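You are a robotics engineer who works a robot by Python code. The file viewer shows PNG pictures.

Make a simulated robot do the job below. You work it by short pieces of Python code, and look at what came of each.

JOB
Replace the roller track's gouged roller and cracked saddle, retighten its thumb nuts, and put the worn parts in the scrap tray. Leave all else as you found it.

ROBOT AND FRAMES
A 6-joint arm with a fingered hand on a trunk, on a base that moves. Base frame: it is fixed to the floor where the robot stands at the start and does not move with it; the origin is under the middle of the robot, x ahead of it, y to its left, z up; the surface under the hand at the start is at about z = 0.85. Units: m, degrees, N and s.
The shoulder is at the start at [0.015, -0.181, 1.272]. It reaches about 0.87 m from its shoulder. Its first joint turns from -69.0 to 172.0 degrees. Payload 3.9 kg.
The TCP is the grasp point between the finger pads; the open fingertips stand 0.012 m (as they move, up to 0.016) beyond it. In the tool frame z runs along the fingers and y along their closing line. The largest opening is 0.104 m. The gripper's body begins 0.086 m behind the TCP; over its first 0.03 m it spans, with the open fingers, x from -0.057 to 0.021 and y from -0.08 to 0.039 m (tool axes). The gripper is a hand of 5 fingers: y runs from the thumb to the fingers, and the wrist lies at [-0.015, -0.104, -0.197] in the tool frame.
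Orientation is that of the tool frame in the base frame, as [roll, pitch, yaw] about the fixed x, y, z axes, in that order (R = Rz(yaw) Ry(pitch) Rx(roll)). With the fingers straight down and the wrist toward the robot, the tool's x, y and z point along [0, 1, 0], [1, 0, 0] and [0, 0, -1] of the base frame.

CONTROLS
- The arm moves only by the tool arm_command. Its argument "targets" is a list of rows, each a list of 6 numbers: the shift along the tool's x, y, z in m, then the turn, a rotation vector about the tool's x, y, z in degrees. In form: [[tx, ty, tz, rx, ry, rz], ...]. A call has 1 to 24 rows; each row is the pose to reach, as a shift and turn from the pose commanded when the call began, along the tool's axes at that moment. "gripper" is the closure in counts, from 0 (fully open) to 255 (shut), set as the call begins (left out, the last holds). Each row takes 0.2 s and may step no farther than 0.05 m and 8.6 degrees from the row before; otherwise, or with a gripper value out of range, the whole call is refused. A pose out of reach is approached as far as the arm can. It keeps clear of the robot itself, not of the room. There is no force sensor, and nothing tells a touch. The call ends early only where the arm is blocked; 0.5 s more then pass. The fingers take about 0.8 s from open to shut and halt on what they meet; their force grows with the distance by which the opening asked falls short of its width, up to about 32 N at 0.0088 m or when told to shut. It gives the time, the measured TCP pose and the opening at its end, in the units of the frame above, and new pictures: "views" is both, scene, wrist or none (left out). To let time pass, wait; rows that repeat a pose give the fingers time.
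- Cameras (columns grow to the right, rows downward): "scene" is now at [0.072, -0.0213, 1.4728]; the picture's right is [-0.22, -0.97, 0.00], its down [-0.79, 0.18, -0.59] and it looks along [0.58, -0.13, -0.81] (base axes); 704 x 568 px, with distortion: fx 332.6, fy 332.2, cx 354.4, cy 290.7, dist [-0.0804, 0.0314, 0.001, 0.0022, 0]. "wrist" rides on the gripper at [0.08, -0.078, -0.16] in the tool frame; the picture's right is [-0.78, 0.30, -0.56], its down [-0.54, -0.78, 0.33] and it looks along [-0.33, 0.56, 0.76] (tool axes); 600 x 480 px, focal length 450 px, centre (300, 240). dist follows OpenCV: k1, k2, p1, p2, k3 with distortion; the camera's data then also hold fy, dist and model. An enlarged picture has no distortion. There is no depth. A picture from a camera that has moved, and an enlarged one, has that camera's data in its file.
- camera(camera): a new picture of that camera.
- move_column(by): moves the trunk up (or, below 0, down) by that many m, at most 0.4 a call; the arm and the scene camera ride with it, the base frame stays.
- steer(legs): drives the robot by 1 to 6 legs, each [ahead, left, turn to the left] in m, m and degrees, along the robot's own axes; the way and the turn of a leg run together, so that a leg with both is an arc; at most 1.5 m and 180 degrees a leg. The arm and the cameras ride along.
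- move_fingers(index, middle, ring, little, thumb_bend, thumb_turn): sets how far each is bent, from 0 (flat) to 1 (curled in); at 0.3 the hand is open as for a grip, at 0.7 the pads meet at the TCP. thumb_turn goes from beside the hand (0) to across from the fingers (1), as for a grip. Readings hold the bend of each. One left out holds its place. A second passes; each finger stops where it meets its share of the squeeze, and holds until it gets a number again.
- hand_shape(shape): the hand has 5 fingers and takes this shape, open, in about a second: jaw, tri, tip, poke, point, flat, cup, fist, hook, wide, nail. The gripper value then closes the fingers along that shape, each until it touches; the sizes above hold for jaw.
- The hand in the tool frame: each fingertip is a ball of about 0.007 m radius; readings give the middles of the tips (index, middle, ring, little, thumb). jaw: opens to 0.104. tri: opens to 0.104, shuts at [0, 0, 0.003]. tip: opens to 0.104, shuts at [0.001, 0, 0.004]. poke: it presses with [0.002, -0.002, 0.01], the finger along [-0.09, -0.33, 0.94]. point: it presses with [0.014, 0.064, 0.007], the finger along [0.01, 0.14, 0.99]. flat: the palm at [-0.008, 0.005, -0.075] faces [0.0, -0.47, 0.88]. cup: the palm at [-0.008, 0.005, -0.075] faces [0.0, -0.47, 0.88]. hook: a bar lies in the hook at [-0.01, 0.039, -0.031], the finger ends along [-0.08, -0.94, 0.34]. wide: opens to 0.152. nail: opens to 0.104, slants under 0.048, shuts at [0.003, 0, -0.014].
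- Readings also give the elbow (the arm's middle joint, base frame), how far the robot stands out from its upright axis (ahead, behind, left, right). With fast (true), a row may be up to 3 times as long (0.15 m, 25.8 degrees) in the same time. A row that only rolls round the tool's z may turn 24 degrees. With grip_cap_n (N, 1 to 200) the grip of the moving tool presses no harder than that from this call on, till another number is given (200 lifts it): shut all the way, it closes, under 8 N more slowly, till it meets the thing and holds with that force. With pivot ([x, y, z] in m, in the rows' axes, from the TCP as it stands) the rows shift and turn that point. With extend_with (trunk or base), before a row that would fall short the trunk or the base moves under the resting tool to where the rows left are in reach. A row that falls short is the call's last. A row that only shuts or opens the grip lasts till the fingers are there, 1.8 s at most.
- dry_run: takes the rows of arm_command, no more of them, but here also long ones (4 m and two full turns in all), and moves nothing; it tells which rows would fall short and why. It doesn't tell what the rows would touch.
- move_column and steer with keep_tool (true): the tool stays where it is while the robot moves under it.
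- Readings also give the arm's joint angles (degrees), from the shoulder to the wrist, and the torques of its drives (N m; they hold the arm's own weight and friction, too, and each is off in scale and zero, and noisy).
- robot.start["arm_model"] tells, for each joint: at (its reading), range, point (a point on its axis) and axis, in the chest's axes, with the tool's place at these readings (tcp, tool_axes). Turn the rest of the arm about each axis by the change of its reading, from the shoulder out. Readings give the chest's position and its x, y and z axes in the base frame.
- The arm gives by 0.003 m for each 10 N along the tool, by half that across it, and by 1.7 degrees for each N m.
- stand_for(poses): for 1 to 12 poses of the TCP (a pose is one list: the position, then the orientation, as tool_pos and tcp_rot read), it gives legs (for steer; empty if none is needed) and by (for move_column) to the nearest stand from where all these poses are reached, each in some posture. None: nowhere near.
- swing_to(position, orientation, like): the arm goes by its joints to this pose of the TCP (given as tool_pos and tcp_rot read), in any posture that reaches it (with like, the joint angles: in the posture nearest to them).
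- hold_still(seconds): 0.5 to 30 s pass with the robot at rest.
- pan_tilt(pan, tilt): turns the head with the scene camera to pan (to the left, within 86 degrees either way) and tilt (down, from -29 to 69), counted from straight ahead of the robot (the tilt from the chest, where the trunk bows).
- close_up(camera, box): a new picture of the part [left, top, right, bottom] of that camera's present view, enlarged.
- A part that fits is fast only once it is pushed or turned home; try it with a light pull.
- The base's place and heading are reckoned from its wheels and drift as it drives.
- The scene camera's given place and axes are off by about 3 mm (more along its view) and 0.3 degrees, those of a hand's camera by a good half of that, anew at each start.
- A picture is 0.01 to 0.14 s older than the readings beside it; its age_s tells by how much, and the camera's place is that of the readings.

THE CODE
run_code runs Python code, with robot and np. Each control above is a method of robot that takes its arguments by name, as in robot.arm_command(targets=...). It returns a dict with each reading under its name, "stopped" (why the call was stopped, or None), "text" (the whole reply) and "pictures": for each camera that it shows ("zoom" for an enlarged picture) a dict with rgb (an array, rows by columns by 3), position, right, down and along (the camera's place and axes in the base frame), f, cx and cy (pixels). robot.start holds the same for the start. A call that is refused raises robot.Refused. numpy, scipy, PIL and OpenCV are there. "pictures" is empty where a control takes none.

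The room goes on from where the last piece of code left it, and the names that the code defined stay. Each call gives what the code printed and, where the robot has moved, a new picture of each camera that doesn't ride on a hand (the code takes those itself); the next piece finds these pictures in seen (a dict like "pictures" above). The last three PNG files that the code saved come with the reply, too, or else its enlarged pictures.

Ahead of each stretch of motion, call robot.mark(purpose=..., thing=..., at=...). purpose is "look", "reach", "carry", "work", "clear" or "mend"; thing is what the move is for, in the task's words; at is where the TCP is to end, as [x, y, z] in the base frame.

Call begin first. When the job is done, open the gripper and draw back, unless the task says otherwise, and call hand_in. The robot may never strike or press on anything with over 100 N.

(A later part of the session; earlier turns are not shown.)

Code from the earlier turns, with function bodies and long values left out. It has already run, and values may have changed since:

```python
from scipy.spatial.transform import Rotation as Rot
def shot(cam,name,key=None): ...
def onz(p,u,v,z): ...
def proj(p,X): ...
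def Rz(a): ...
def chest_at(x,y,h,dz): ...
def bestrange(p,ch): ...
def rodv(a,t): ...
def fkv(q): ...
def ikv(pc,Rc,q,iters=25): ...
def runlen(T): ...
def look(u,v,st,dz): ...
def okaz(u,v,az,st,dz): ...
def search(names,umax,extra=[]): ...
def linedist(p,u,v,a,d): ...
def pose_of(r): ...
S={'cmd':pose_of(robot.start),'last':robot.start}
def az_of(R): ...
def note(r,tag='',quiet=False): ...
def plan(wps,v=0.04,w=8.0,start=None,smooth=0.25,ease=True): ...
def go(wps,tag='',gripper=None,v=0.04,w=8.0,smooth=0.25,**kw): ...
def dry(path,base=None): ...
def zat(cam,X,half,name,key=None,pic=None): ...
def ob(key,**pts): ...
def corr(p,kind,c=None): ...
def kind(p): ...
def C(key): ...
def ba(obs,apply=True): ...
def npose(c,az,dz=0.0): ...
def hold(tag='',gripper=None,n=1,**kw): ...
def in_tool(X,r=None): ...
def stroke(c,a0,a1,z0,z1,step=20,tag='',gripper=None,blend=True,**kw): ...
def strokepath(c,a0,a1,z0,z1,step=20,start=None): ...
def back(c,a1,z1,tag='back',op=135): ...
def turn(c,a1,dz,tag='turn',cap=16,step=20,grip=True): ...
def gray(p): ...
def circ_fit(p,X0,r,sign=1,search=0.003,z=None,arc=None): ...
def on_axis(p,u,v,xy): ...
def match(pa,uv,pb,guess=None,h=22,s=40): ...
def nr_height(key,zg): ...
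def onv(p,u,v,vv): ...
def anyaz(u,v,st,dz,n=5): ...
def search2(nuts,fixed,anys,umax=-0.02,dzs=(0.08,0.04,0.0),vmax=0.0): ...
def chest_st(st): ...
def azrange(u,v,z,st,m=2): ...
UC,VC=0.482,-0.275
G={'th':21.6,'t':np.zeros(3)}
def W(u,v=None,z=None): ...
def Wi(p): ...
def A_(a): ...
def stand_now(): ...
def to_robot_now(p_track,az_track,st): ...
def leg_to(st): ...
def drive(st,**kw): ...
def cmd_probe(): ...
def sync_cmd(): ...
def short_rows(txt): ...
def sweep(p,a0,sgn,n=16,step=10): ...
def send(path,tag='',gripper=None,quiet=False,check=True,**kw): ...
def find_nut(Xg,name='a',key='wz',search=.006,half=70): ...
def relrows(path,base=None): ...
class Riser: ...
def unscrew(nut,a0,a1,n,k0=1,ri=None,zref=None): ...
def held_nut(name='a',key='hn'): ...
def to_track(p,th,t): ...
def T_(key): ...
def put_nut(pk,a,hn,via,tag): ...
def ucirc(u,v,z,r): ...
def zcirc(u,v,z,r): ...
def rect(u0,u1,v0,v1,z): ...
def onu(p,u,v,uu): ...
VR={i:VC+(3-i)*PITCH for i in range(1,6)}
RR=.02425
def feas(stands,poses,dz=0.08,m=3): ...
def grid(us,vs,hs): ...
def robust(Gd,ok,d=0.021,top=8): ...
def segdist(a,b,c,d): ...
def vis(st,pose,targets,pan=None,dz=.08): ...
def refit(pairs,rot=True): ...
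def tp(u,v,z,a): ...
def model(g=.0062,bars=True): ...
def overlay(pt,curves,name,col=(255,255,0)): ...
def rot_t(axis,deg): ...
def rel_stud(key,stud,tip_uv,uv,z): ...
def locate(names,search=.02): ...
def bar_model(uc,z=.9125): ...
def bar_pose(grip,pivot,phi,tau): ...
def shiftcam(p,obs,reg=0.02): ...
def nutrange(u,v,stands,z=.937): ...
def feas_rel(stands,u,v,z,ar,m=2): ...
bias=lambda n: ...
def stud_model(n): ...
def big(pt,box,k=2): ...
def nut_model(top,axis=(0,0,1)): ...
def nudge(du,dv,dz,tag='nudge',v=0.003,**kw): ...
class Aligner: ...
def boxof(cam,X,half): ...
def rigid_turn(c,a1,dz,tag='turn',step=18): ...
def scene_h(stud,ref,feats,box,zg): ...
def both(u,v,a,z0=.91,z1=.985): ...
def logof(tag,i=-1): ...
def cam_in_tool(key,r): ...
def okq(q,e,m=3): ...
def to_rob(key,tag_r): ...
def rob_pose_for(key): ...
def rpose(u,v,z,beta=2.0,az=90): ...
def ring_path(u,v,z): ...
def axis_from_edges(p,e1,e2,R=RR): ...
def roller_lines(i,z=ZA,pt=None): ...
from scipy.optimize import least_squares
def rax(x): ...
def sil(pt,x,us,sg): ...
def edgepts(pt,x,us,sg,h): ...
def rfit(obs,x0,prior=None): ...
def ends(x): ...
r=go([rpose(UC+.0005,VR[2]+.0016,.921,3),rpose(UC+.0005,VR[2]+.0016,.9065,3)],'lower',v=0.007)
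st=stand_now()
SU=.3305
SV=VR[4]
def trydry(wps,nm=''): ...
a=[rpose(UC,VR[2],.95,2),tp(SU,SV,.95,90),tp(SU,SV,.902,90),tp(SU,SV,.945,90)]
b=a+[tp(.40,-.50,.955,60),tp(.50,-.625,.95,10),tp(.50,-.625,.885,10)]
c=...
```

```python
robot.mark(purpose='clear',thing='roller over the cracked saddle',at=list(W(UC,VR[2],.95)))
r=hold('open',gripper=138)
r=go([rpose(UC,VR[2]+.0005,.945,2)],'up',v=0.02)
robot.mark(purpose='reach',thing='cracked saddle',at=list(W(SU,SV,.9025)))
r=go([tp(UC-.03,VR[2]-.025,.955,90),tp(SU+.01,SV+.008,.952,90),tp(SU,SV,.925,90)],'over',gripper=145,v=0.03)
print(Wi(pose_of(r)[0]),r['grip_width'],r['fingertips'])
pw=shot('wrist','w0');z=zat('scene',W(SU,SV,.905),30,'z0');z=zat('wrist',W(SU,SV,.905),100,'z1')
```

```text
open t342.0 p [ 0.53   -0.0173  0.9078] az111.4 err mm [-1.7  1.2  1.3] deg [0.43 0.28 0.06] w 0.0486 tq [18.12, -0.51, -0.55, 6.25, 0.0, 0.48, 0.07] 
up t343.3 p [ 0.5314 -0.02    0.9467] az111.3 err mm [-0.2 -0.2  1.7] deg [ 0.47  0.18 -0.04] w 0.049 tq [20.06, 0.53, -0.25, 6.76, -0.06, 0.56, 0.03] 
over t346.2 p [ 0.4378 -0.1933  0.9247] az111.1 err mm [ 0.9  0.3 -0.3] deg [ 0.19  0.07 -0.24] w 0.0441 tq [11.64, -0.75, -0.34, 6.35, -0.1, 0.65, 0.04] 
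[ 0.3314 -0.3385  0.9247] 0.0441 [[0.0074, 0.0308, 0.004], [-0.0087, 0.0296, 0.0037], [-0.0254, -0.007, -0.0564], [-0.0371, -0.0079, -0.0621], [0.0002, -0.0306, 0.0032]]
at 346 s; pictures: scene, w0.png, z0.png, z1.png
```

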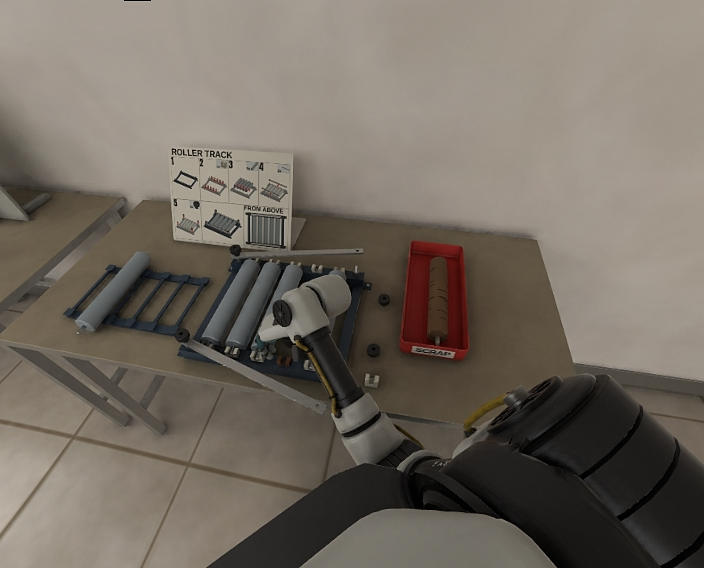

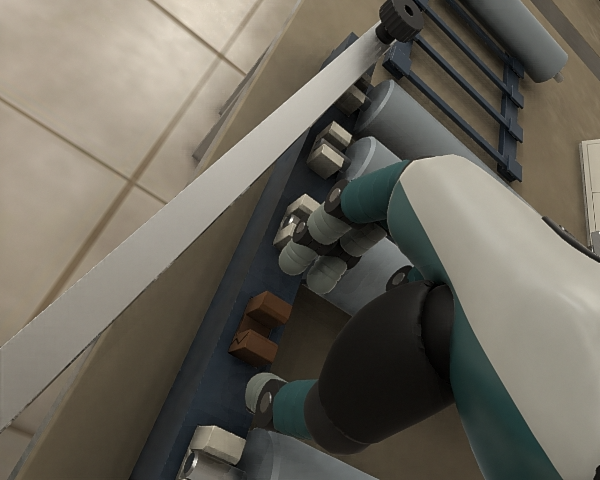

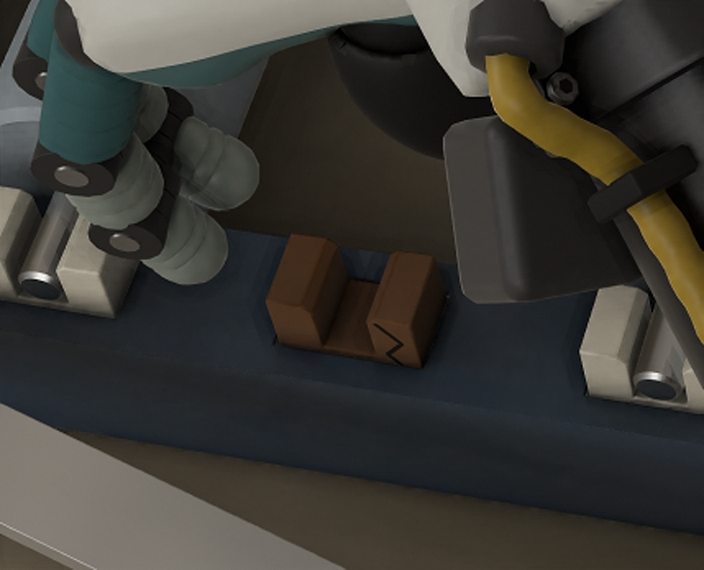

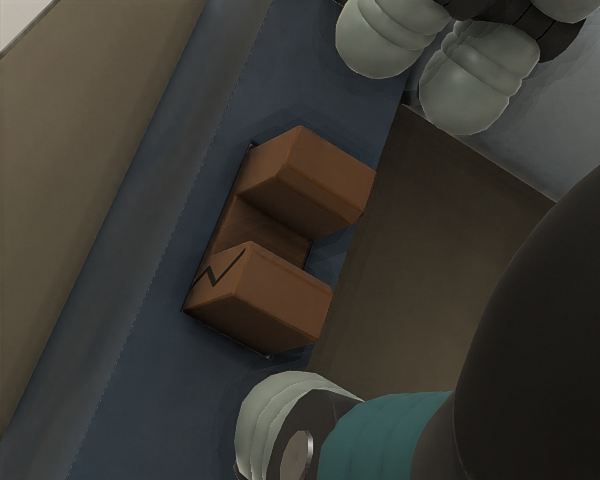

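```python
ptw=T_('z1');pts=T_('z0')
P={}
for nm,px,z_ in [('NLtop',(301,125),.9065),('FLtop',(376,171),.9065),('NRtop',(236,293),.9065),('FRtop',(316,342),.9065),('NLb',(251,145),.89),('NRb',(183,310),.89),('FRb',(269,357),.89)]:
    print(nm,onz(ptw,*px,z_))
for nm,px,z_ in [('NLtop',(266,301),.9065),('FLtop',(291,235),.9065),('NRtop',(412,322),.9065),('FRtop',(435,255),.9065),('NLb',(275,342),.89),('NRb',(423,367),.89),('FRb',(449,297),.89)]:
    print('s',nm,onz(pts,*px,z_))
def saddle_model(u,v,ztop,yaw=0,h=.03):
    R=Rz(yaw);o=[]
    prof=np.array([[-.015,-h],[-.015,0],[-.0065,0],[-.0065,-.0135],[.0065,-.0135],[.0065,0],[.015,0],[.015,-h],[-.015,-h]])
    for du in(-.008,.008):o.append(np.array([R@[du,a,b] for a,b in prof])+[u,v,ztop])
    for a,b in prof[:-1]:o.append(np.array([R@[du,a,b] for du in(-.008,.008)])+[u,v,ztop])
    return o
overlay(ptw,saddle_model(SU,SV,.9065,0,.0165),'o0');overlay(pts,saddle_model(SU,SV,.9065,0,.0165),'o1')
```

```text
NLtop [ 0.3218 -0.3231  0.9065]
FLtop [ 0.3369 -0.3231  0.9065]
NRtop [ 0.322  -0.3521  0.9065]
FRtop [ 0.3368 -0.3528  0.9065]
NLb [ 0.3214 -0.3224  0.89  ]
NRb [ 0.3214 -0.3524  0.89  ]
FRb [ 0.3379 -0.3525  0.89  ]
s NLtop [ 0.3231 -0.3241  0.9065]
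s FLtop [ 0.3381 -0.3241  0.9065]
s NRtop [ 0.3236 -0.3535  0.9065]
s FRtop [ 0.3387 -0.3535  0.9065]
s NLb [ 0.3233 -0.3229  0.89  ]
s NRb [ 0.323  -0.3534  0.89  ]
s FRb [ 0.3389 -0.3539  0.89  ]
at 346 s; pictures: o0.png, o1.png
```

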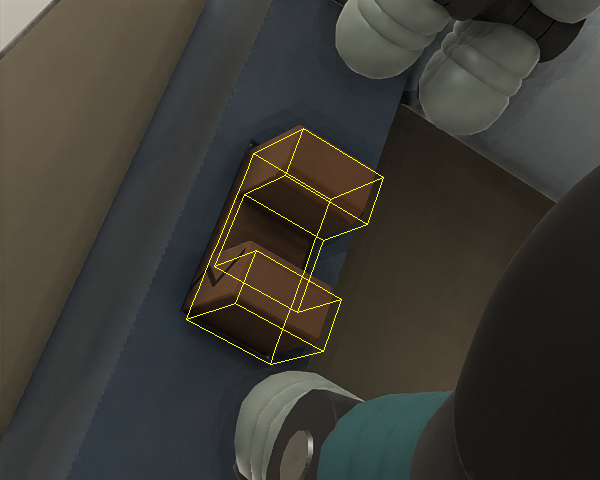

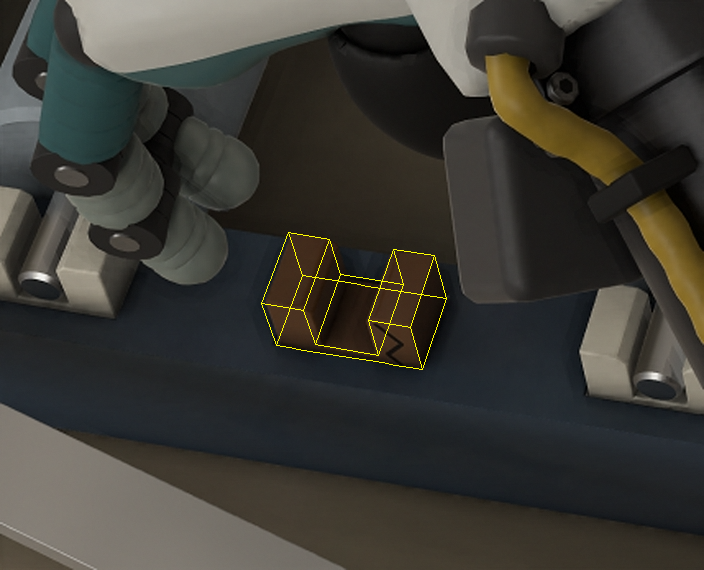

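```python
GS=np.array([SU-.002,SV+.0007,.9028])
r=go([tp(GS[0],GS[1],.917,90),tp(*GS,90)],'down',v=0.009)
print(Wi(pose_of(r)[0]),r['grip_width'],r['joint torques'])
z=zat('wrist',W(SU,SV,.905),100,'z1','sad_open')
r=hold('close',gripper=255,grip_cap_n=18)
print(Wi(pose_of(r)[0]),r['grip_width'],r['joint torques'],r['fingertips'])
z=zat('scene',W(SU,SV,.905),30,'z0');z=zat('wrist',W(SU,SV,.905),100,'z2','sad_grip');SAD_GRIP=(S['cmd'],pose_of(r),r)
```

```text
down t347.4 p [ 0.434  -0.1939  0.9029] az111.1 err mm [-0.8 -0.2  0.1] deg [ 0.19  0.07 -0.24] w 0.0441 tq [10.36, -0.85, -0.54, 7.05, -0.19, 0.64, 0.01] 
[ 0.3277 -0.3377  0.9029] 0.0441 [10.36, -0.85, -0.54, 7.05, -0.19, 0.64, 0.01]
close t349.1 p [ 0.4344 -0.1947  0.9023] az111.5 err mm [-0.4 -1.  -0.5] deg [0.19 0.07 0.16] w 0.0234 tq [12.15, -0.22, -0.18, 7.39, -0.38, 1.06, 0.04] 
[ 0.3278 -0.3386  0.9023] 0.0234 [12.15, -0.22, -0.18, 7.39, -0.38, 1.06, 0.04] [[0.0086, 0.0156, 0.0033], [-0.0096, 0.0227, 0.0045], [-0.0257, -0.0078, -0.0613], [-0.0365, -0.0077, -0.0665], [-0.0003, -0.0174, 0.003]]
at 349 s; pictures: scene, z1.png, z0.png, z2.png
```

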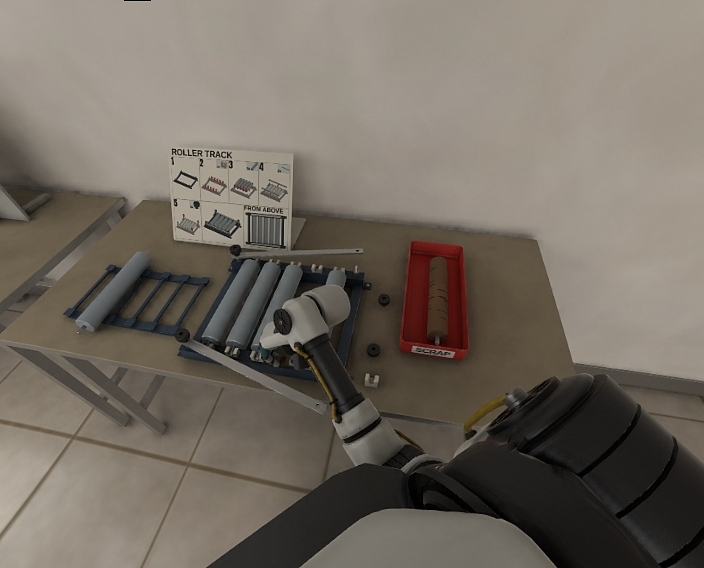

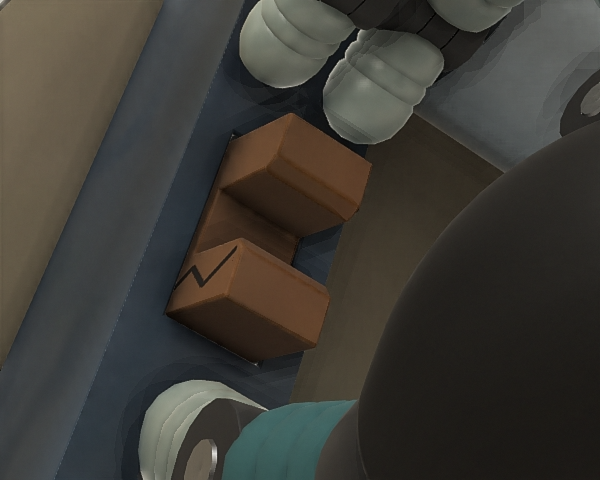

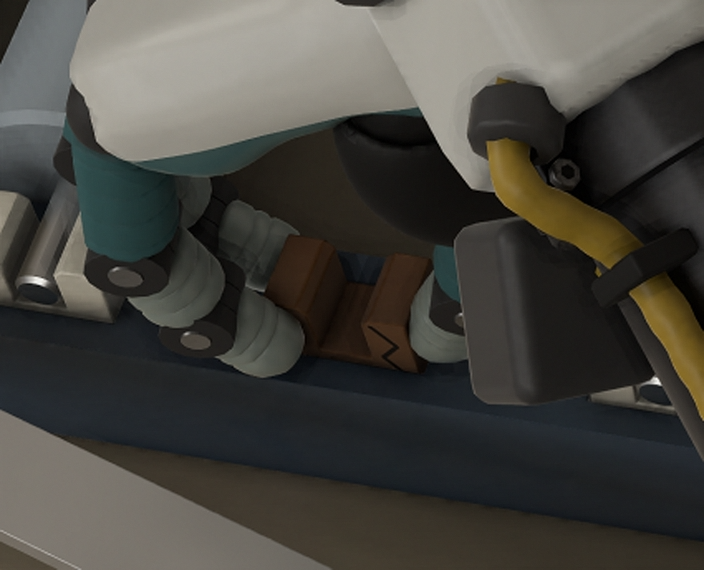

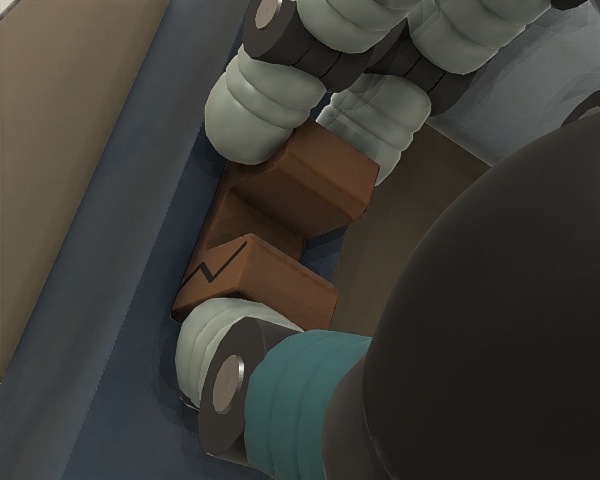

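```python
robot.mark(purpose='work',thing='cracked saddle',at=list(W(GS[0],GS[1],.925)))
r=go([tp(GS[0]+.0005,GS[1],.9135,90)],'pull',v=0.004)
print(Wi(pose_of(r)[0]),r['grip_width'],r['joint torques'],r['fingertips'])
z=zat('scene',W(SU,SV,.905),30,'z0');z=zat('wrist',W(SU,SV,.905),100,'z2')
```

```text
pull t350.2 p [ 0.4342 -0.1936  0.912 ] az111.5 err mm [-1.1 -0.1 -1.5] deg [-0.07  0.19  0.16] w 0.0225 tq [14.18, -1.89, -0.53, 8.29, -0.08, 1.42, 0.2] 
[ 0.328  -0.3375  0.912 ] 0.0225 [14.18, -1.89, -0.53, 8.29, -0.08, 1.42, 0.2] [[0.0086, 0.0156, 0.0033], [-0.0096, 0.0227, 0.0045], [-0.0255, -0.0046, -0.0651], [-0.0364, -0.0062, -0.071], [0.0002, -0.0177, 0.0037]]
at 350 s; pictures: scene, z0.png, z2.png
```

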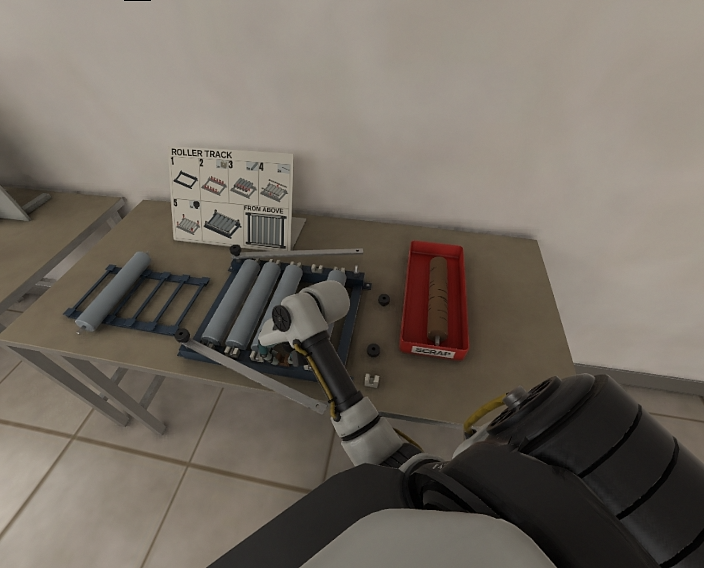

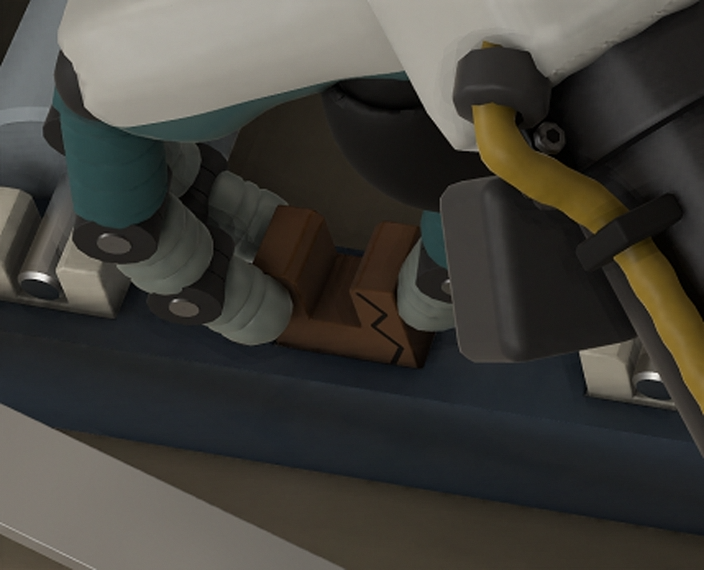

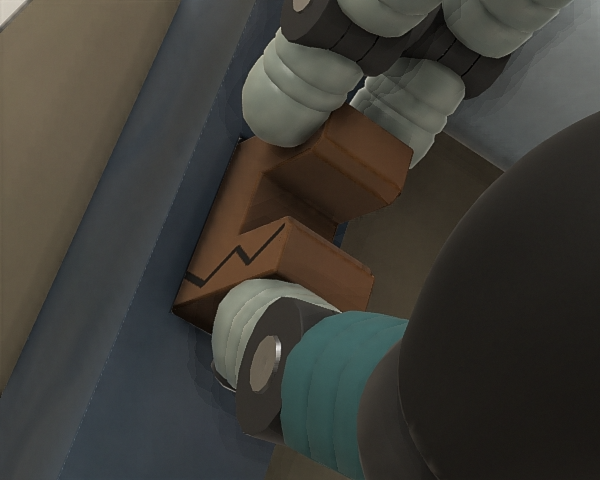

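```python
r=go([tp(GS[0]+.0008,GS[1],.921,90),tp(GS[0]+.0008,GS[1],.945,90)],'pull',v=0.008)
print(Wi(pose_of(r)[0]),r['grip_width'],r['joint torques'],r['fingertips'])
z=zat('scene',W(SU,SV,.905),30,'z0','pocket_s');z=zat('wrist',W(SU,SV,.92),130,'z2','pocket_w')
```

```text
pull t351.6 p [ 0.4345 -0.1929  0.9448] az111.3 err mm [-1.1  0.5 -0.2] deg [ 0.32  0.02 -0.04] w 0.0232 tq [11.66, -0.91, -0.41, 6.74, -0.12, 0.54, 0.11] 
[ 0.3285 -0.3369  0.9448] 0.0232 [11.66, -0.91, -0.41, 6.74, -0.12, 0.54, 0.11] [[0.0072, 0.0161, 0.0032], [-0.0091, 0.0207, 0.0043], [-0.026, -0.0038, -0.0653], [-0.0364, -0.0062, -0.071], [0.0018, -0.0167, 0.0033]]
at 352 s; pictures: scene, z0.png, z2.png
```

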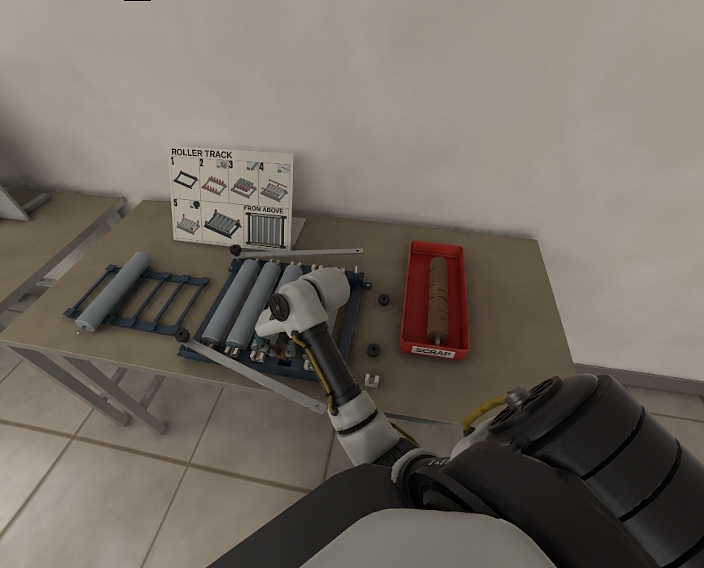

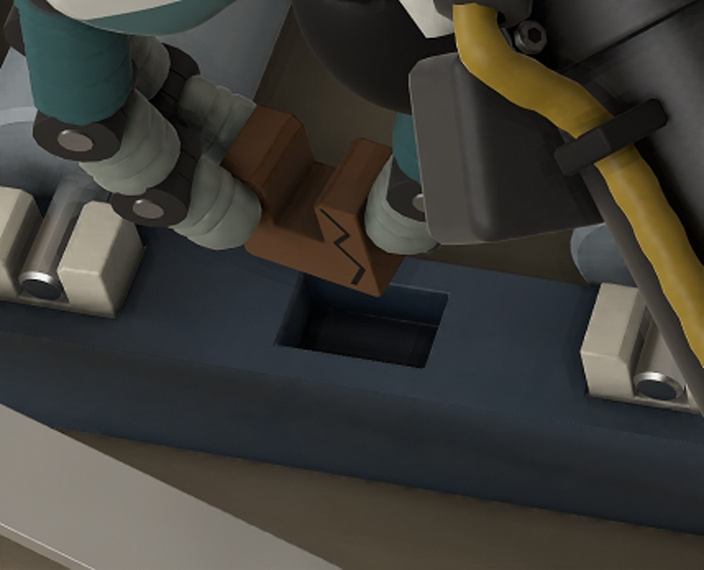

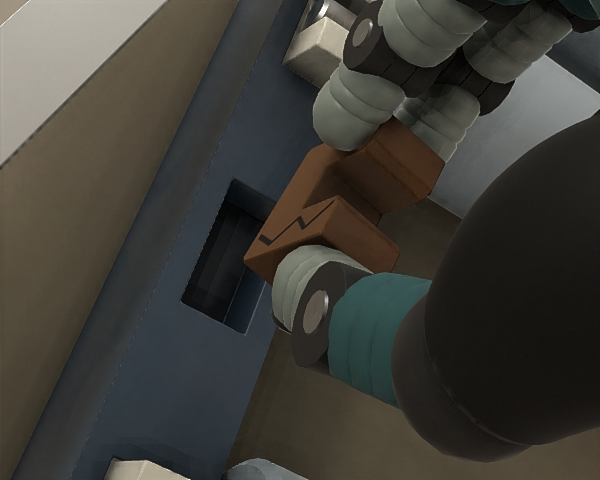

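```python
z=zat('scene',W(.53,-.65,.87),55,'z1');pt=T_('z1')
rim=np.array([[.433,-.598,.9],[.802,-.598,.9],[.802,-.75,.9],[.433,-.75,.9],[.433,-.598,.9]])
overlay(pt,[rim,rim*[1,1,0]+[0,0,.855],[[.52,-.629,.855]],ucirc(.469,-.682,.879,RR)],'o0')
b=[tp(GS[0]+.002,GS[1]-.003,.972,90),tp(.42,-.50,.972,50),tp(.52,-.629,.96,0),tp(.52,-.629,.886,0)]
trydry(b,'tray')
trydry(b+[tp(.52,-.629,.95,0),tp(.42,-.58,.955,45),tp(.334,-.54,.93,90)],'back')
```

```text
tray -> every row is in reach | fingertips at the last pose, as now bent (base frame): [[0.731, -0.381, 0.882], [0.742, -0.395, 0.88], [0.724, -0.42, 0.949], [0.727, -0.431, 0.955], [0.702, -0.399, 0.881]]
back -> every row is in reach | fingertips at the last pose, as now bent (base frame): [[0.5, -0.368, 0.926], [0.514, -0.357, 0.925], [0.538, -0.375, 0.994], [0.55, -0.372, 1.0], [0.518, -0.396, 0.926]]
at 352 s; pictures: scene, z1.png, o0.png
```

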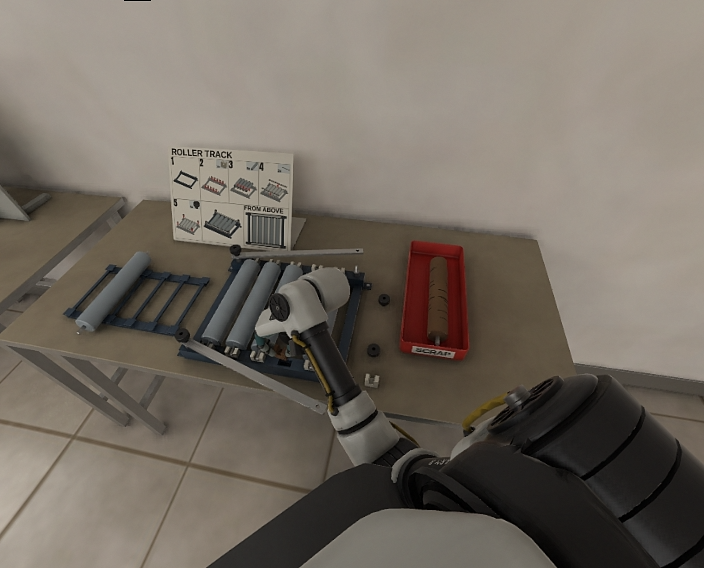

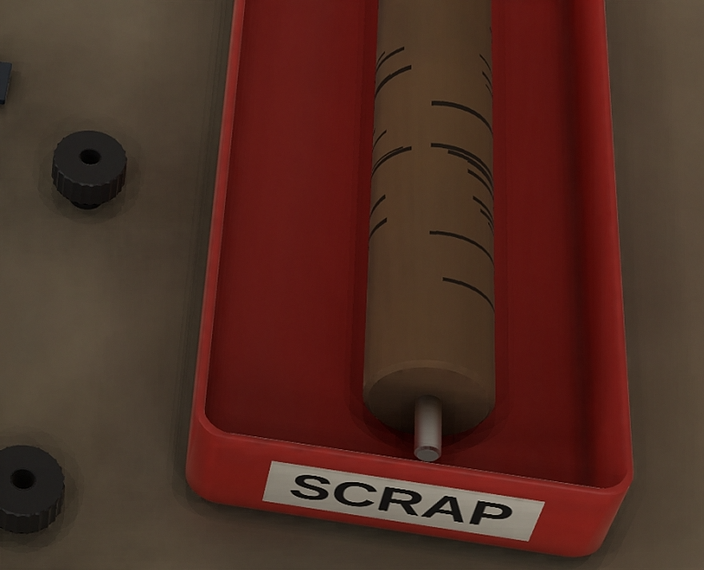

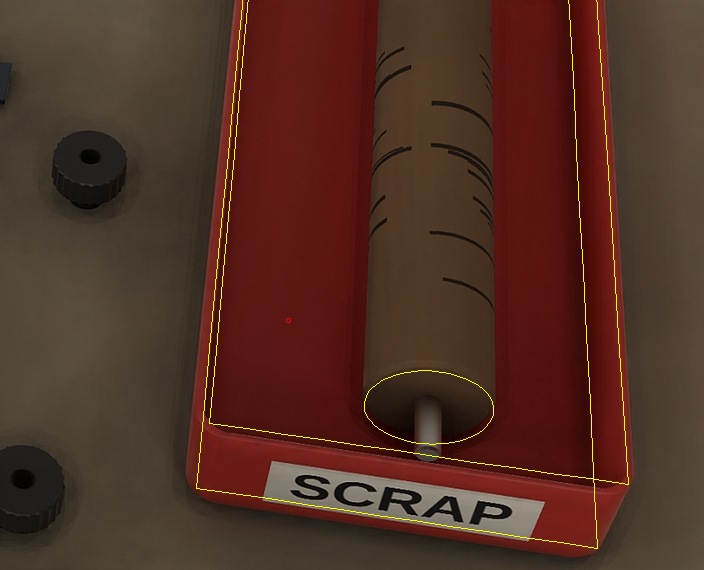

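```python
robot.mark(purpose='carry',thing='cracked saddle',at=list(W(.52,-.629,.885)))
r=go([tp(GS[0]+.002,GS[1]-.003,.972,90),tp(.42,-.50,.972,50),tp(.52,-.629,.96,0),tp(.52,-.629,.915,0)],'totray',v=0.03,w=7,smooth=.2)
print(Wi(pose_of(r)[0]),r['grip_width'],r['joint torques'])
pw=shot('wrist','w0')
```

```text
totray t355.4 p [ 0.7202 -0.3955  0.9135] az21.4 err mm [ 1.  -0.2 -1.5] deg [0.08 0.35 0.06] w 0.023 tq [6.03, 9.56, -0.58, 5.53, -1.42, 0.53, 0.05] 
[ 0.5209 -0.6296  0.9135] 0.023 [6.03, 9.56, -0.58, 5.53, -1.42, 0.53, 0.05]
at 355 s; pictures: scene, w0.png
```

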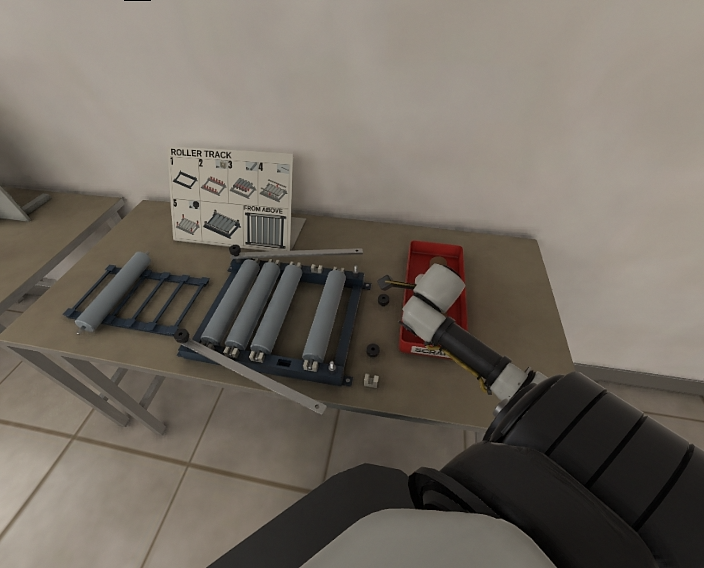

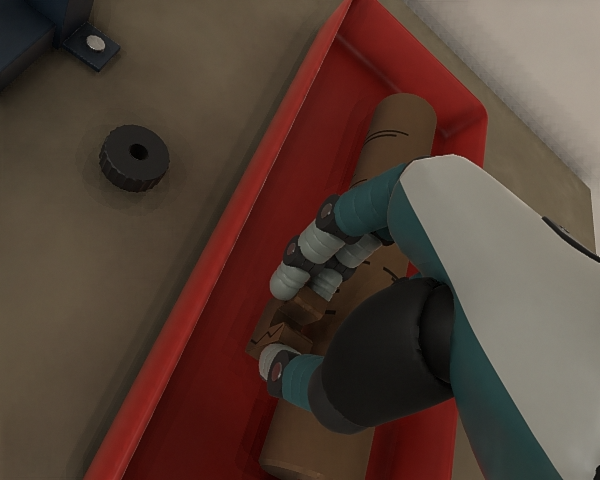

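```python
r=go([tp(.52,-.628,.8835,0)],'down',v=0.012)
print(Wi(pose_of(r)[0]),r['grip_width'],r['joint torques'])
robot.mark(purpose='clear',thing='cracked saddle',at=list(W(.52,-.628,.955)))
r=hold('open',gripper=140)
r=go([tp(.52,-.628,.955,0)],'up',v=0.03)
pw=shot('wrist','w0');z=zat('scene',W(SU,SV,.89),18,'z0','pocket_s');z=zat('scene',W(.334,-.54,.865),18,'z1','spare_s')
```

```text
down t356.6 p [ 0.7176 -0.3933  0.8818] az21.4 err mm [-1.2  1.  -1.7] deg [-0.02  0.32  0.06] w 0.0229 tq [6.14, 9.36, -0.34, 5.8, -1.34, 0.49, 0.12] 
[ 0.5193 -0.6266  0.8818] 0.0229 [6.14, 9.36, -0.34, 5.8, -1.34, 0.49, 0.12]
open t358.1 p [ 0.7179 -0.393   0.8816] az21.4 err mm [-0.9  1.3 -1.9] deg [0.11 0.26 0.06] w 0.0464 tq [6.24, 9.17, -0.27, 5.73, -1.28, 0.43, 0.05] 
up t359.9 p [ 0.7196 -0.3945  0.954 ] az21.4 err mm [ 0.8 -0.2 -1. ] deg [0.08 0.35 0.06] w 0.0461 tq [6.83, 10.12, -0.58, 4.8, -1.44, 0.28, -0.01]
at 360 s; pictures: scene, w0.png, z0.png, z1.png
```

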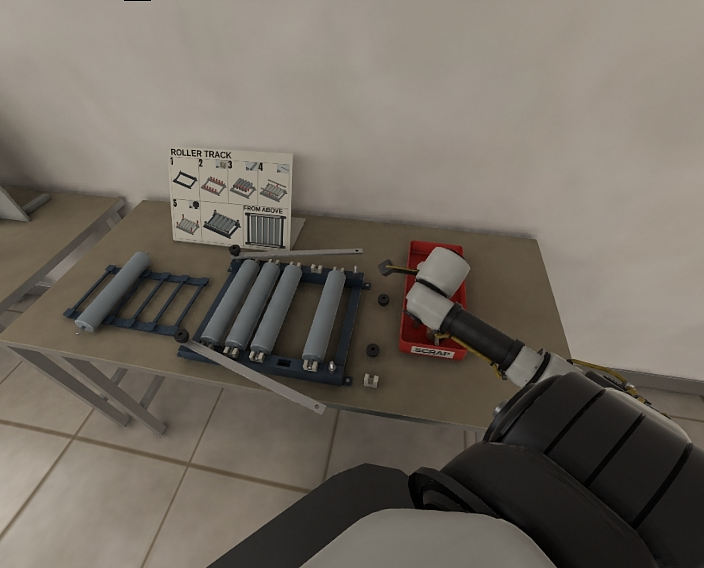

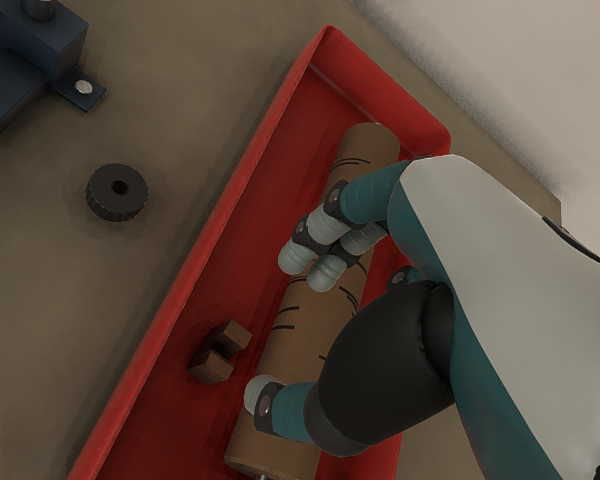

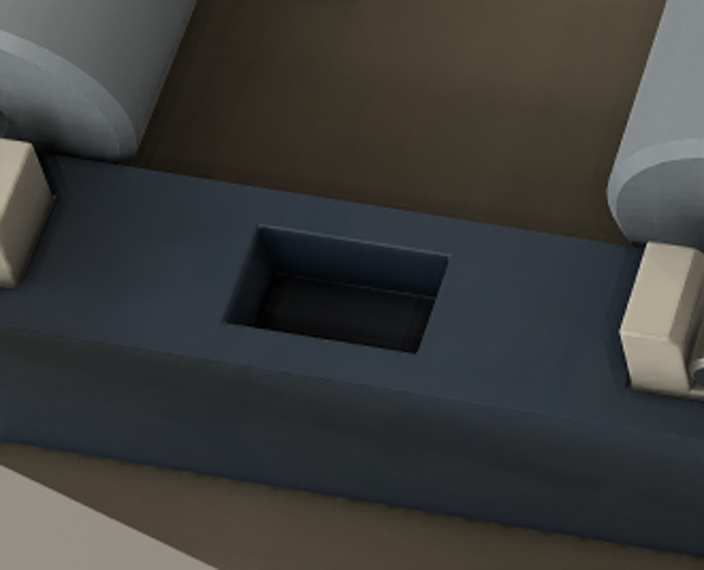

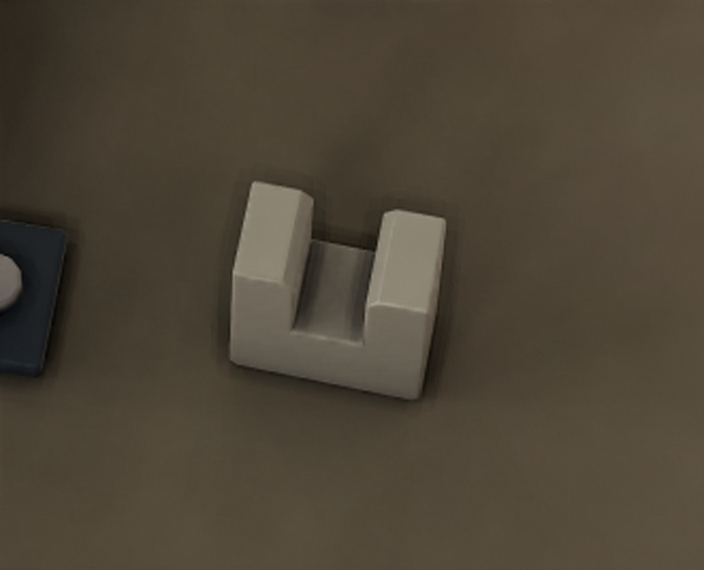

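```python
pt=T_('pocket_s');Pk=np.array([onz(pt,*px,.89) for px in[(223,322),(260,225),(452,255),(417,353)]]);print(Pk,Pk.mean(0));print('size',np.linalg.norm(Pk[0]-Pk[1]),np.linalg.norm(Pk[1]-Pk[2]),np.linalg.norm(Pk[2]-Pk[3]),np.linalg.norm(Pk[3]-Pk[0]))
print('pocket floor',onu(pt,272,272,Pk[1,0]))
pw_=T_('pocket_w') if False else None
pt=T_('spare_s')
def sfit(pt,obs,x0,fix={}):
    # obs: list of (local xyz, px); x = u,v,ztop,yaw,h
    def res(x):
        return np.concatenate([proj(pt,Rz(x[3])@np.array([l[0],l[1],l[2]*x[4]])+x[:3])-np.array(px) for l,px in obs]+[[(x[2]-x[4]-.85)*1e5]])
    s=least_squares(res,x0,x_scale=[1e-3,1e-3,1e-3,1,1e-3]);return s.x,res(s.x)
obs=[((-.008,.015,0),(232,275)),((.008,.015,0),(252,180)),((.008,-.015,0),(447,217)),((-.008,-.015,0),(434,313)),((-.008,.015,-1),(229,363)),((-.008,-.015,-1),(421,402))]
x,e=sfit(pt,obs,[.334,-.54,.88,0,.03]);print(x,e.round(1));SPX=x
overlay(pt,saddle_model(x[0],x[1],x[2],x[3],x[4]),'o0')
```

```text
[[ 0.3228 -0.3229  0.89  ]
 [ 0.3398 -0.323   0.89  ]
 [ 0.3399 -0.3538  0.89  ]
 [ 0.3228 -0.3536  0.89  ]] [ 0.3313 -0.3383  0.89  ]
size 0.017053123612599714 0.030822438520213543 0.017086984220117014 0.030719542705740645
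pocket floor [ 0.3398 -0.3224  0.8755]
[ 0.3345 -0.539   0.8793 -1.8006  0.0293] [ 1.1  0.2  0.6 -0.1  0.8 -0.3 -3.   0.   0.2  1.   0.4 -0.8  0. ]
at 360 s; pictures: o0.png
```

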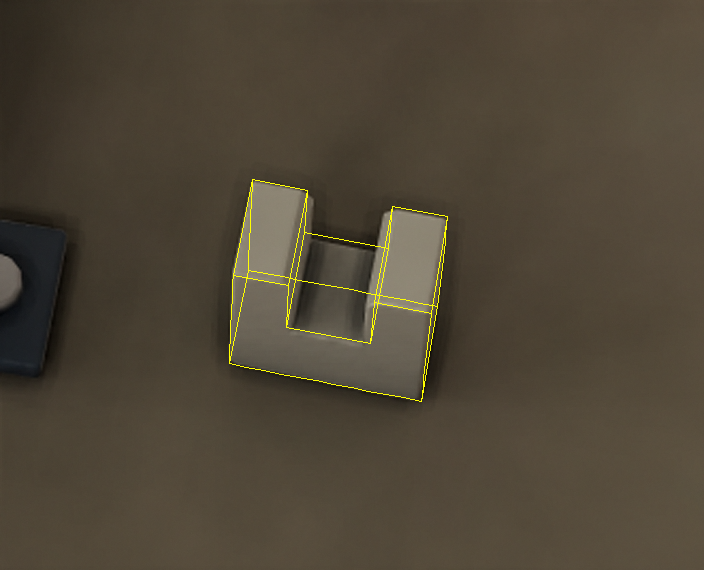

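```python
robot.mark(purpose='reach',thing='spare saddle',at=list(W(.3338,-.539,.876)))
r=robot.hand_shape(shape='tip');note(r,'shape');print(r['fingertips'])
AZS=90-1.8
r=go([tp(.42,-.585,.955,45),tp(.3338,-.539,.935,AZS),tp(.3338,-.539,.902,AZS)],'over',gripper=150,v=0.03,w=7.5,smooth=.2)
print(Wi(pose_of(r)[0]),r['grip_width'],r['fingertips'])
pw=shot('wrist','w0');z=zat('scene',W(.334,-.539,.88),30,'z0');z=zat('wrist',W(.334,-.539,.875),100,'z1')
```

```text
shape t360.8 p [ 0.7197 -0.3944  0.9541] az21.4 err mm [ 0.9 -0.1 -0.9] deg [0.11 0.26 0.06] w 0.0991 tq [6.31, 10.56, -0.58, 4.84, -1.31, 0.37, 0.05] 
[[0.0009, 0.058, 0.0021], [-0.008, -0.0035, -0.0432], [-0.0244, -0.0064, -0.0565], [-0.036, -0.0079, -0.0617], [0.0004, -0.0585, 0.0024]]
over t364.1 p [ 0.5116 -0.3796  0.8995] az109.5 err mm [-1.4 -0.4 -2.5] deg [ 0.35 -0.09 -0.04] w 0.043 tq [3.91, 7.9, -0.33, 6.0, -0.64, 0.65, 0.06] 
[ 0.3324 -0.5389  0.8995] 0.043 [[-0.0003, 0.0282, 0.0043], [-0.0091, -0.0041, -0.0473], [-0.0257, -0.0078, -0.0552], [-0.036, -0.0079, -0.0617], [0.0004, -0.0291, 0.0028]]
at 364 s; pictures: scene, w0.png, z0.png, z1.png
```

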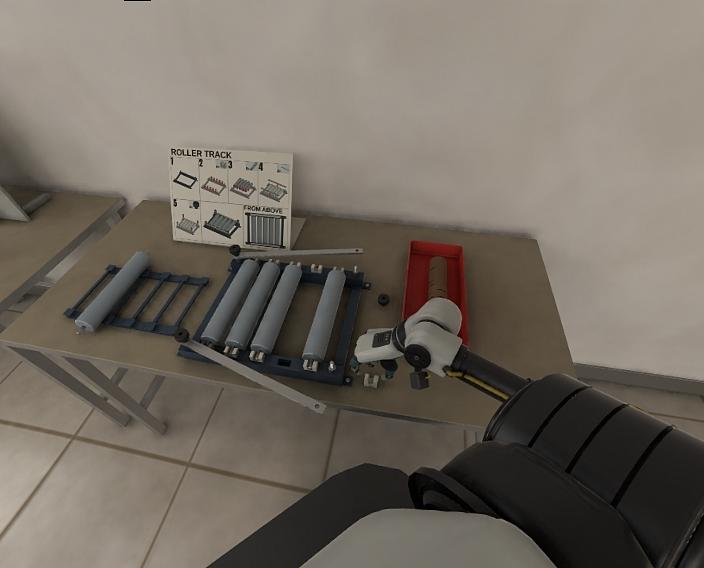

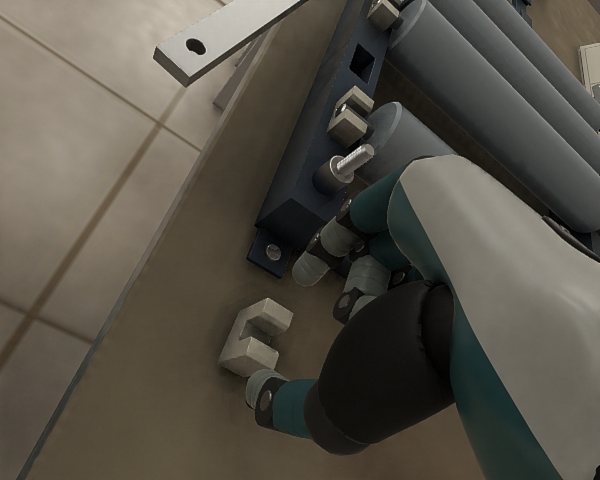

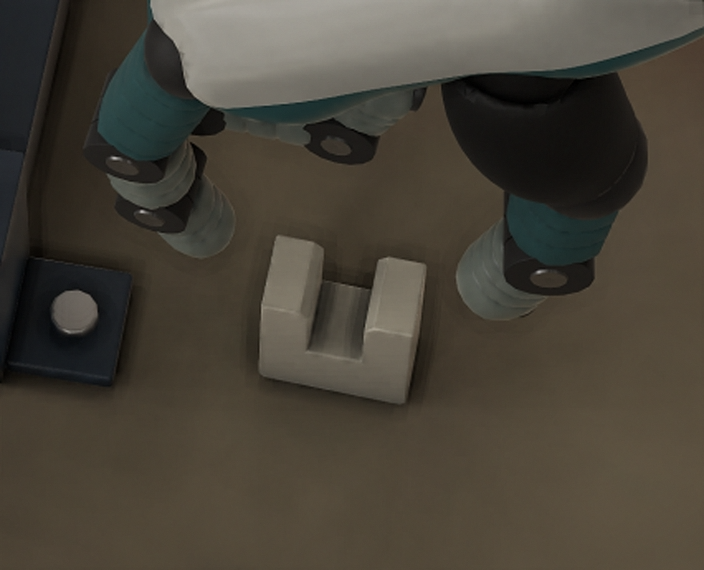

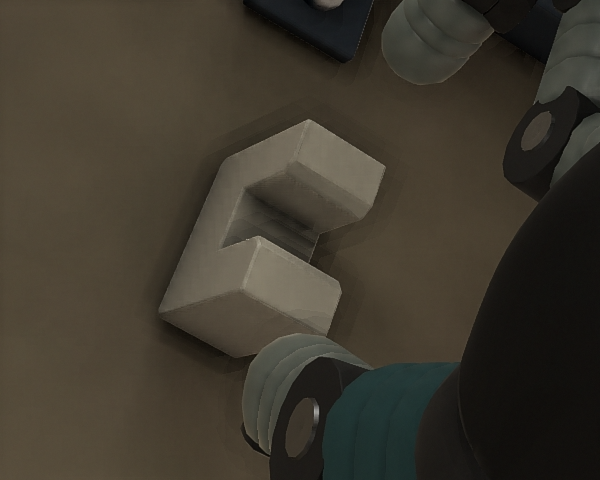

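```python
def sfit6(obs_list,x0,free=(0,1,2,3),H=.030):
    x0=np.array(x0,float)
    def full(y):x=x0.copy();x[list(free)]=y;return x
    def res(y):
        x=full(y);R=Rot.from_euler('xyz',[x[4],x[5],x[3]],degrees=True).as_matrix()
        return np.concatenate([(proj(pt,R@np.array([l[0],l[1],l[2]*H])+x[:3])-np.array(px)) for pt,obs in obs_list for l,px in obs])
    s=least_squares(res,x0[list(free)],x_scale=np.array([1e-3,1e-3,1e-3,1,1,1])[list(free)]);return full(s.x),res(s.x)
a,b=.0078,.0148
ptw=T_('z1');pts=T_('z0')
ow=[((-a,b,0),(309,119)),((a,b,0),(386,166)),((-a,-b,0),(241,289)),((-a,-b,-1),(158,313)),((-a,b,-1),(222,161)),((a,-b,-1),(237,359))]
os_=[((-a,b,0),(262,309)),((a,b,0),(276,236)),((a,-b,0),(427,263)),((-a,-b,0),(418,336)),((-a,b,-1),(259,374)),((-a,-b,-1),(407,405))]
x,e=sfit6([(ptw,ow)],[.334,-.539,.88,0,0,0]);print('wrist',x,e.round(1));xw=x
x,e=sfit6([(ptw,ow)],[.334,-.539,.88,0,0,0],free=(0,1,3));print('wrist z fixed',x,e.round(1))
x,e=sfit6([(pts,os_)],[.334,-.539,.88,0,0,0],free=(0,1,3));print('scene',x,e.round(1))
print('tcp',Wi(pose_of(S['last'])[0]),az_of(pose_of(S['last'])[1])-G['th'])
```

```text
wrist [ 0.3334 -0.5374  0.878  -1.9197  0.      0.    ] [ 0.3  0.2 -0.5  0.1  1.9  0.2 -0.9  2.6  1.2 -1.  -2.3 -2.3]
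wrist z fixed [ 0.3325 -0.5382  0.88   -1.9173  0.      0.    ] [ 0.9 -1.   0.9 -0.6  1.8  0.7 -1.9  3.4  0.9 -1.8 -2.4 -1.1]
scene [ 0.3343 -0.5393  0.88   -1.4095  0.      0.    ] [ 1.3 -1.8  1.4 -0.8 -0.2 -0.6 -3.3 -0.9  1.   3.8 -0.1  0.3]
tcp [ 0.3324 -0.5389  0.8995] 88.1585349655125
at 364 s; pictures: none, as the robot has not moved
```

```python
c0=Wi(S['cmd'][0]);g=c0+[.0008,.0014,-.0233]
r=go([tp(g[0],g[1],c0[2]-.008,AZS),tp(*g,AZS)],'down',v=0.009)
print(Wi(pose_of(r)[0]),r['grip_width'],r['joint torques'])
z=zat('wrist',W(.334,-.539,.875),100,'z1');z=zat('scene',W(.334,-.539,.88),30,'z0')
```

```text
down t365.2 p [ 0.5123 -0.3756  0.8766] az109.5 err mm [-0.9  2.  -2.1] deg [ 0.35 -0.09 -0.04] w 0.043 tq [4.37, 6.61, -0.24, 6.1, -0.54, 0.61, 0.02] 
[ 0.3345 -0.5354  0.8766] 0.043 [4.37, 6.61, -0.24, 6.1, -0.54, 0.61, 0.02]
at 365 s; pictures: scene, z1.png, z0.png
```

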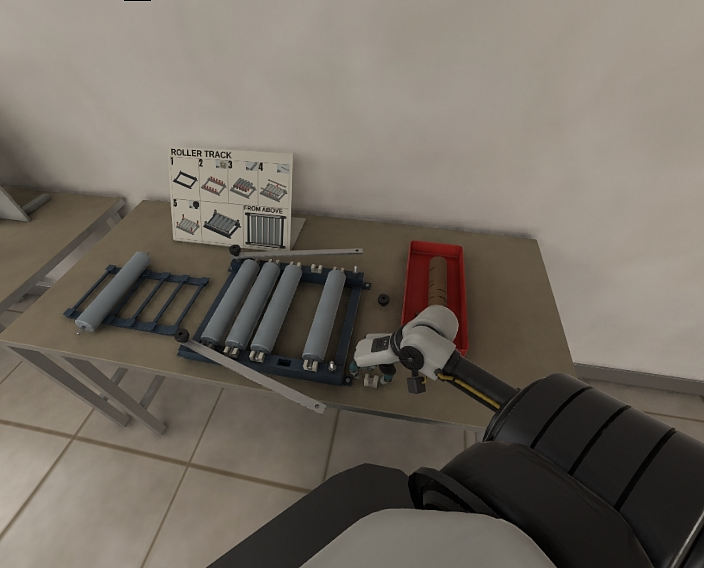

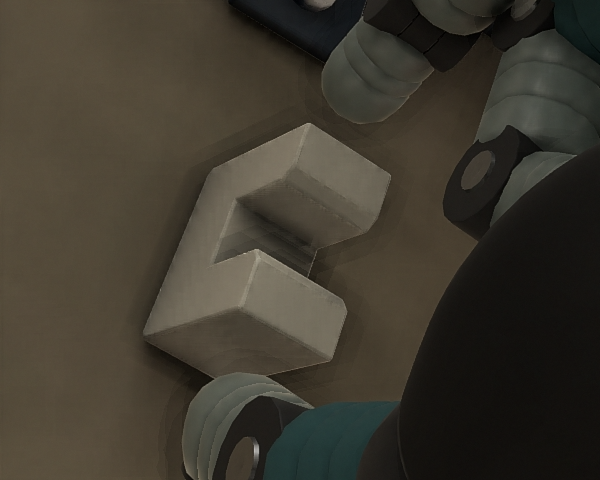

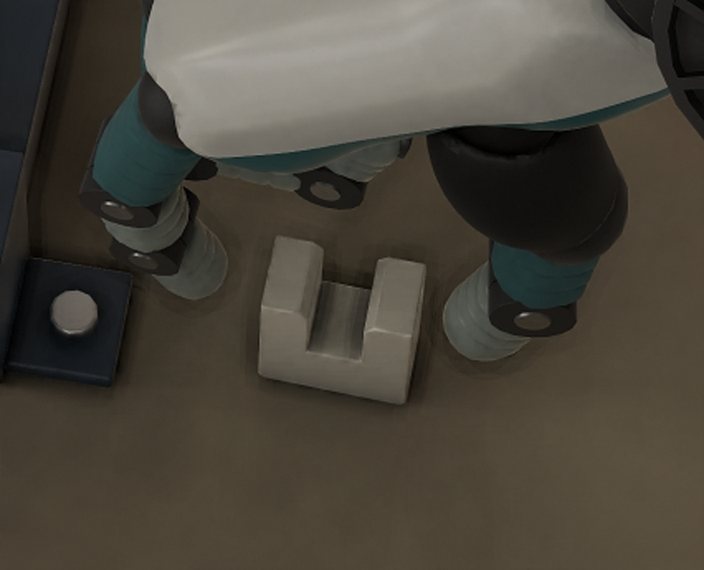

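```python
ptw=T_('z1');pts=T_('z0')
ow=[((-a,b,0),(309,123)),((a,b,0),(391,176)),((-a,-b,0),(240,309)),((a,-b,0),(331,362)),((-a,-b,-1),(142,336)),((-a,b,-1),(212,170))]
x,e=sfit6([(ptw,ow)],[.334,-.539,.88,0,0,0]);print('wrist',x,e.round(1))
p,R=pose_of(S['last']);print('in tool',R.T@(W(*x[:3])-p))
print('index scene',onz(pts,197,268,.8735),'thumb',onz(pts,478,322,.8745),'index wrist',onz(ptw,364,84,.8728),[Wi(p+R@np.array(f)) for f in (S['last']['fingertips'][0],S['last']['fingertips'][4])])
```

```text
wrist [ 0.3342 -0.5394  0.8778 -2.4053  0.      0.    ] [ 1.1  0.6  0.5  0.4  0.7 -1.7  0.4 -2.2 -1.3  2.3 -1.5  1.2]
in tool [ 0.0002 -0.004  -0.0012]
index scene [ 0.3362 -0.5097  0.8735] thumb [ 0.3338 -0.5655  0.8745] index wrist [ 0.3361 -0.5104  0.8728] [array([ 0.3357, -0.5072,  0.8724]), array([ 0.3332, -0.5645,  0.8736])]
at 365 s; pictures: none, as the robot has not moved
```

```python
r=nudge(0,-.0015,0,'close',gripper=255,grip_cap_n=16)
if r['grip_width']>.031:r=hold('close2')
print(Wi(pose_of(r)[0]),r['grip_width'],r['joint torques'],r['fingertips'])
z=zat('wrist',W(.334,-.539,.875),100,'z1');z=zat('scene',W(.334,-.539,.88),30,'z0')
```

```text
close t365.9 p [ 0.5141 -0.377   0.8776] az109.4 err mm [ 0.3  2.  -1.1] deg [ 0.26 -0.12 -0.14] w 0.0314 tq [3.52, 7.42, -0.19, 5.82, -0.46, 0.65, 0.07] 
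close2 t366.7 p [ 0.5142 -0.377   0.8776] az109.5 err mm [ 0.4  2.  -1.1] deg [ 0.26 -0.12 -0.04] w 0.0275 tq [4.07, 6.81, -0.31, 5.92, -0.56, 0.66, 0.11] 
[ 0.3357 -0.5374  0.8776] 0.0275 [4.07, 6.81, -0.31, 5.92, -0.56, 0.66, 0.11] [[-0.0002, 0.019, 0.0029], [-0.0094, -0.0031, -0.0513], [-0.0245, -0.0074, -0.0587], [-0.0357, -0.0078, -0.0653], [0.0001, -0.0201, 0.002]]
at 367 s; pictures: scene, z1.png, z0.png
```

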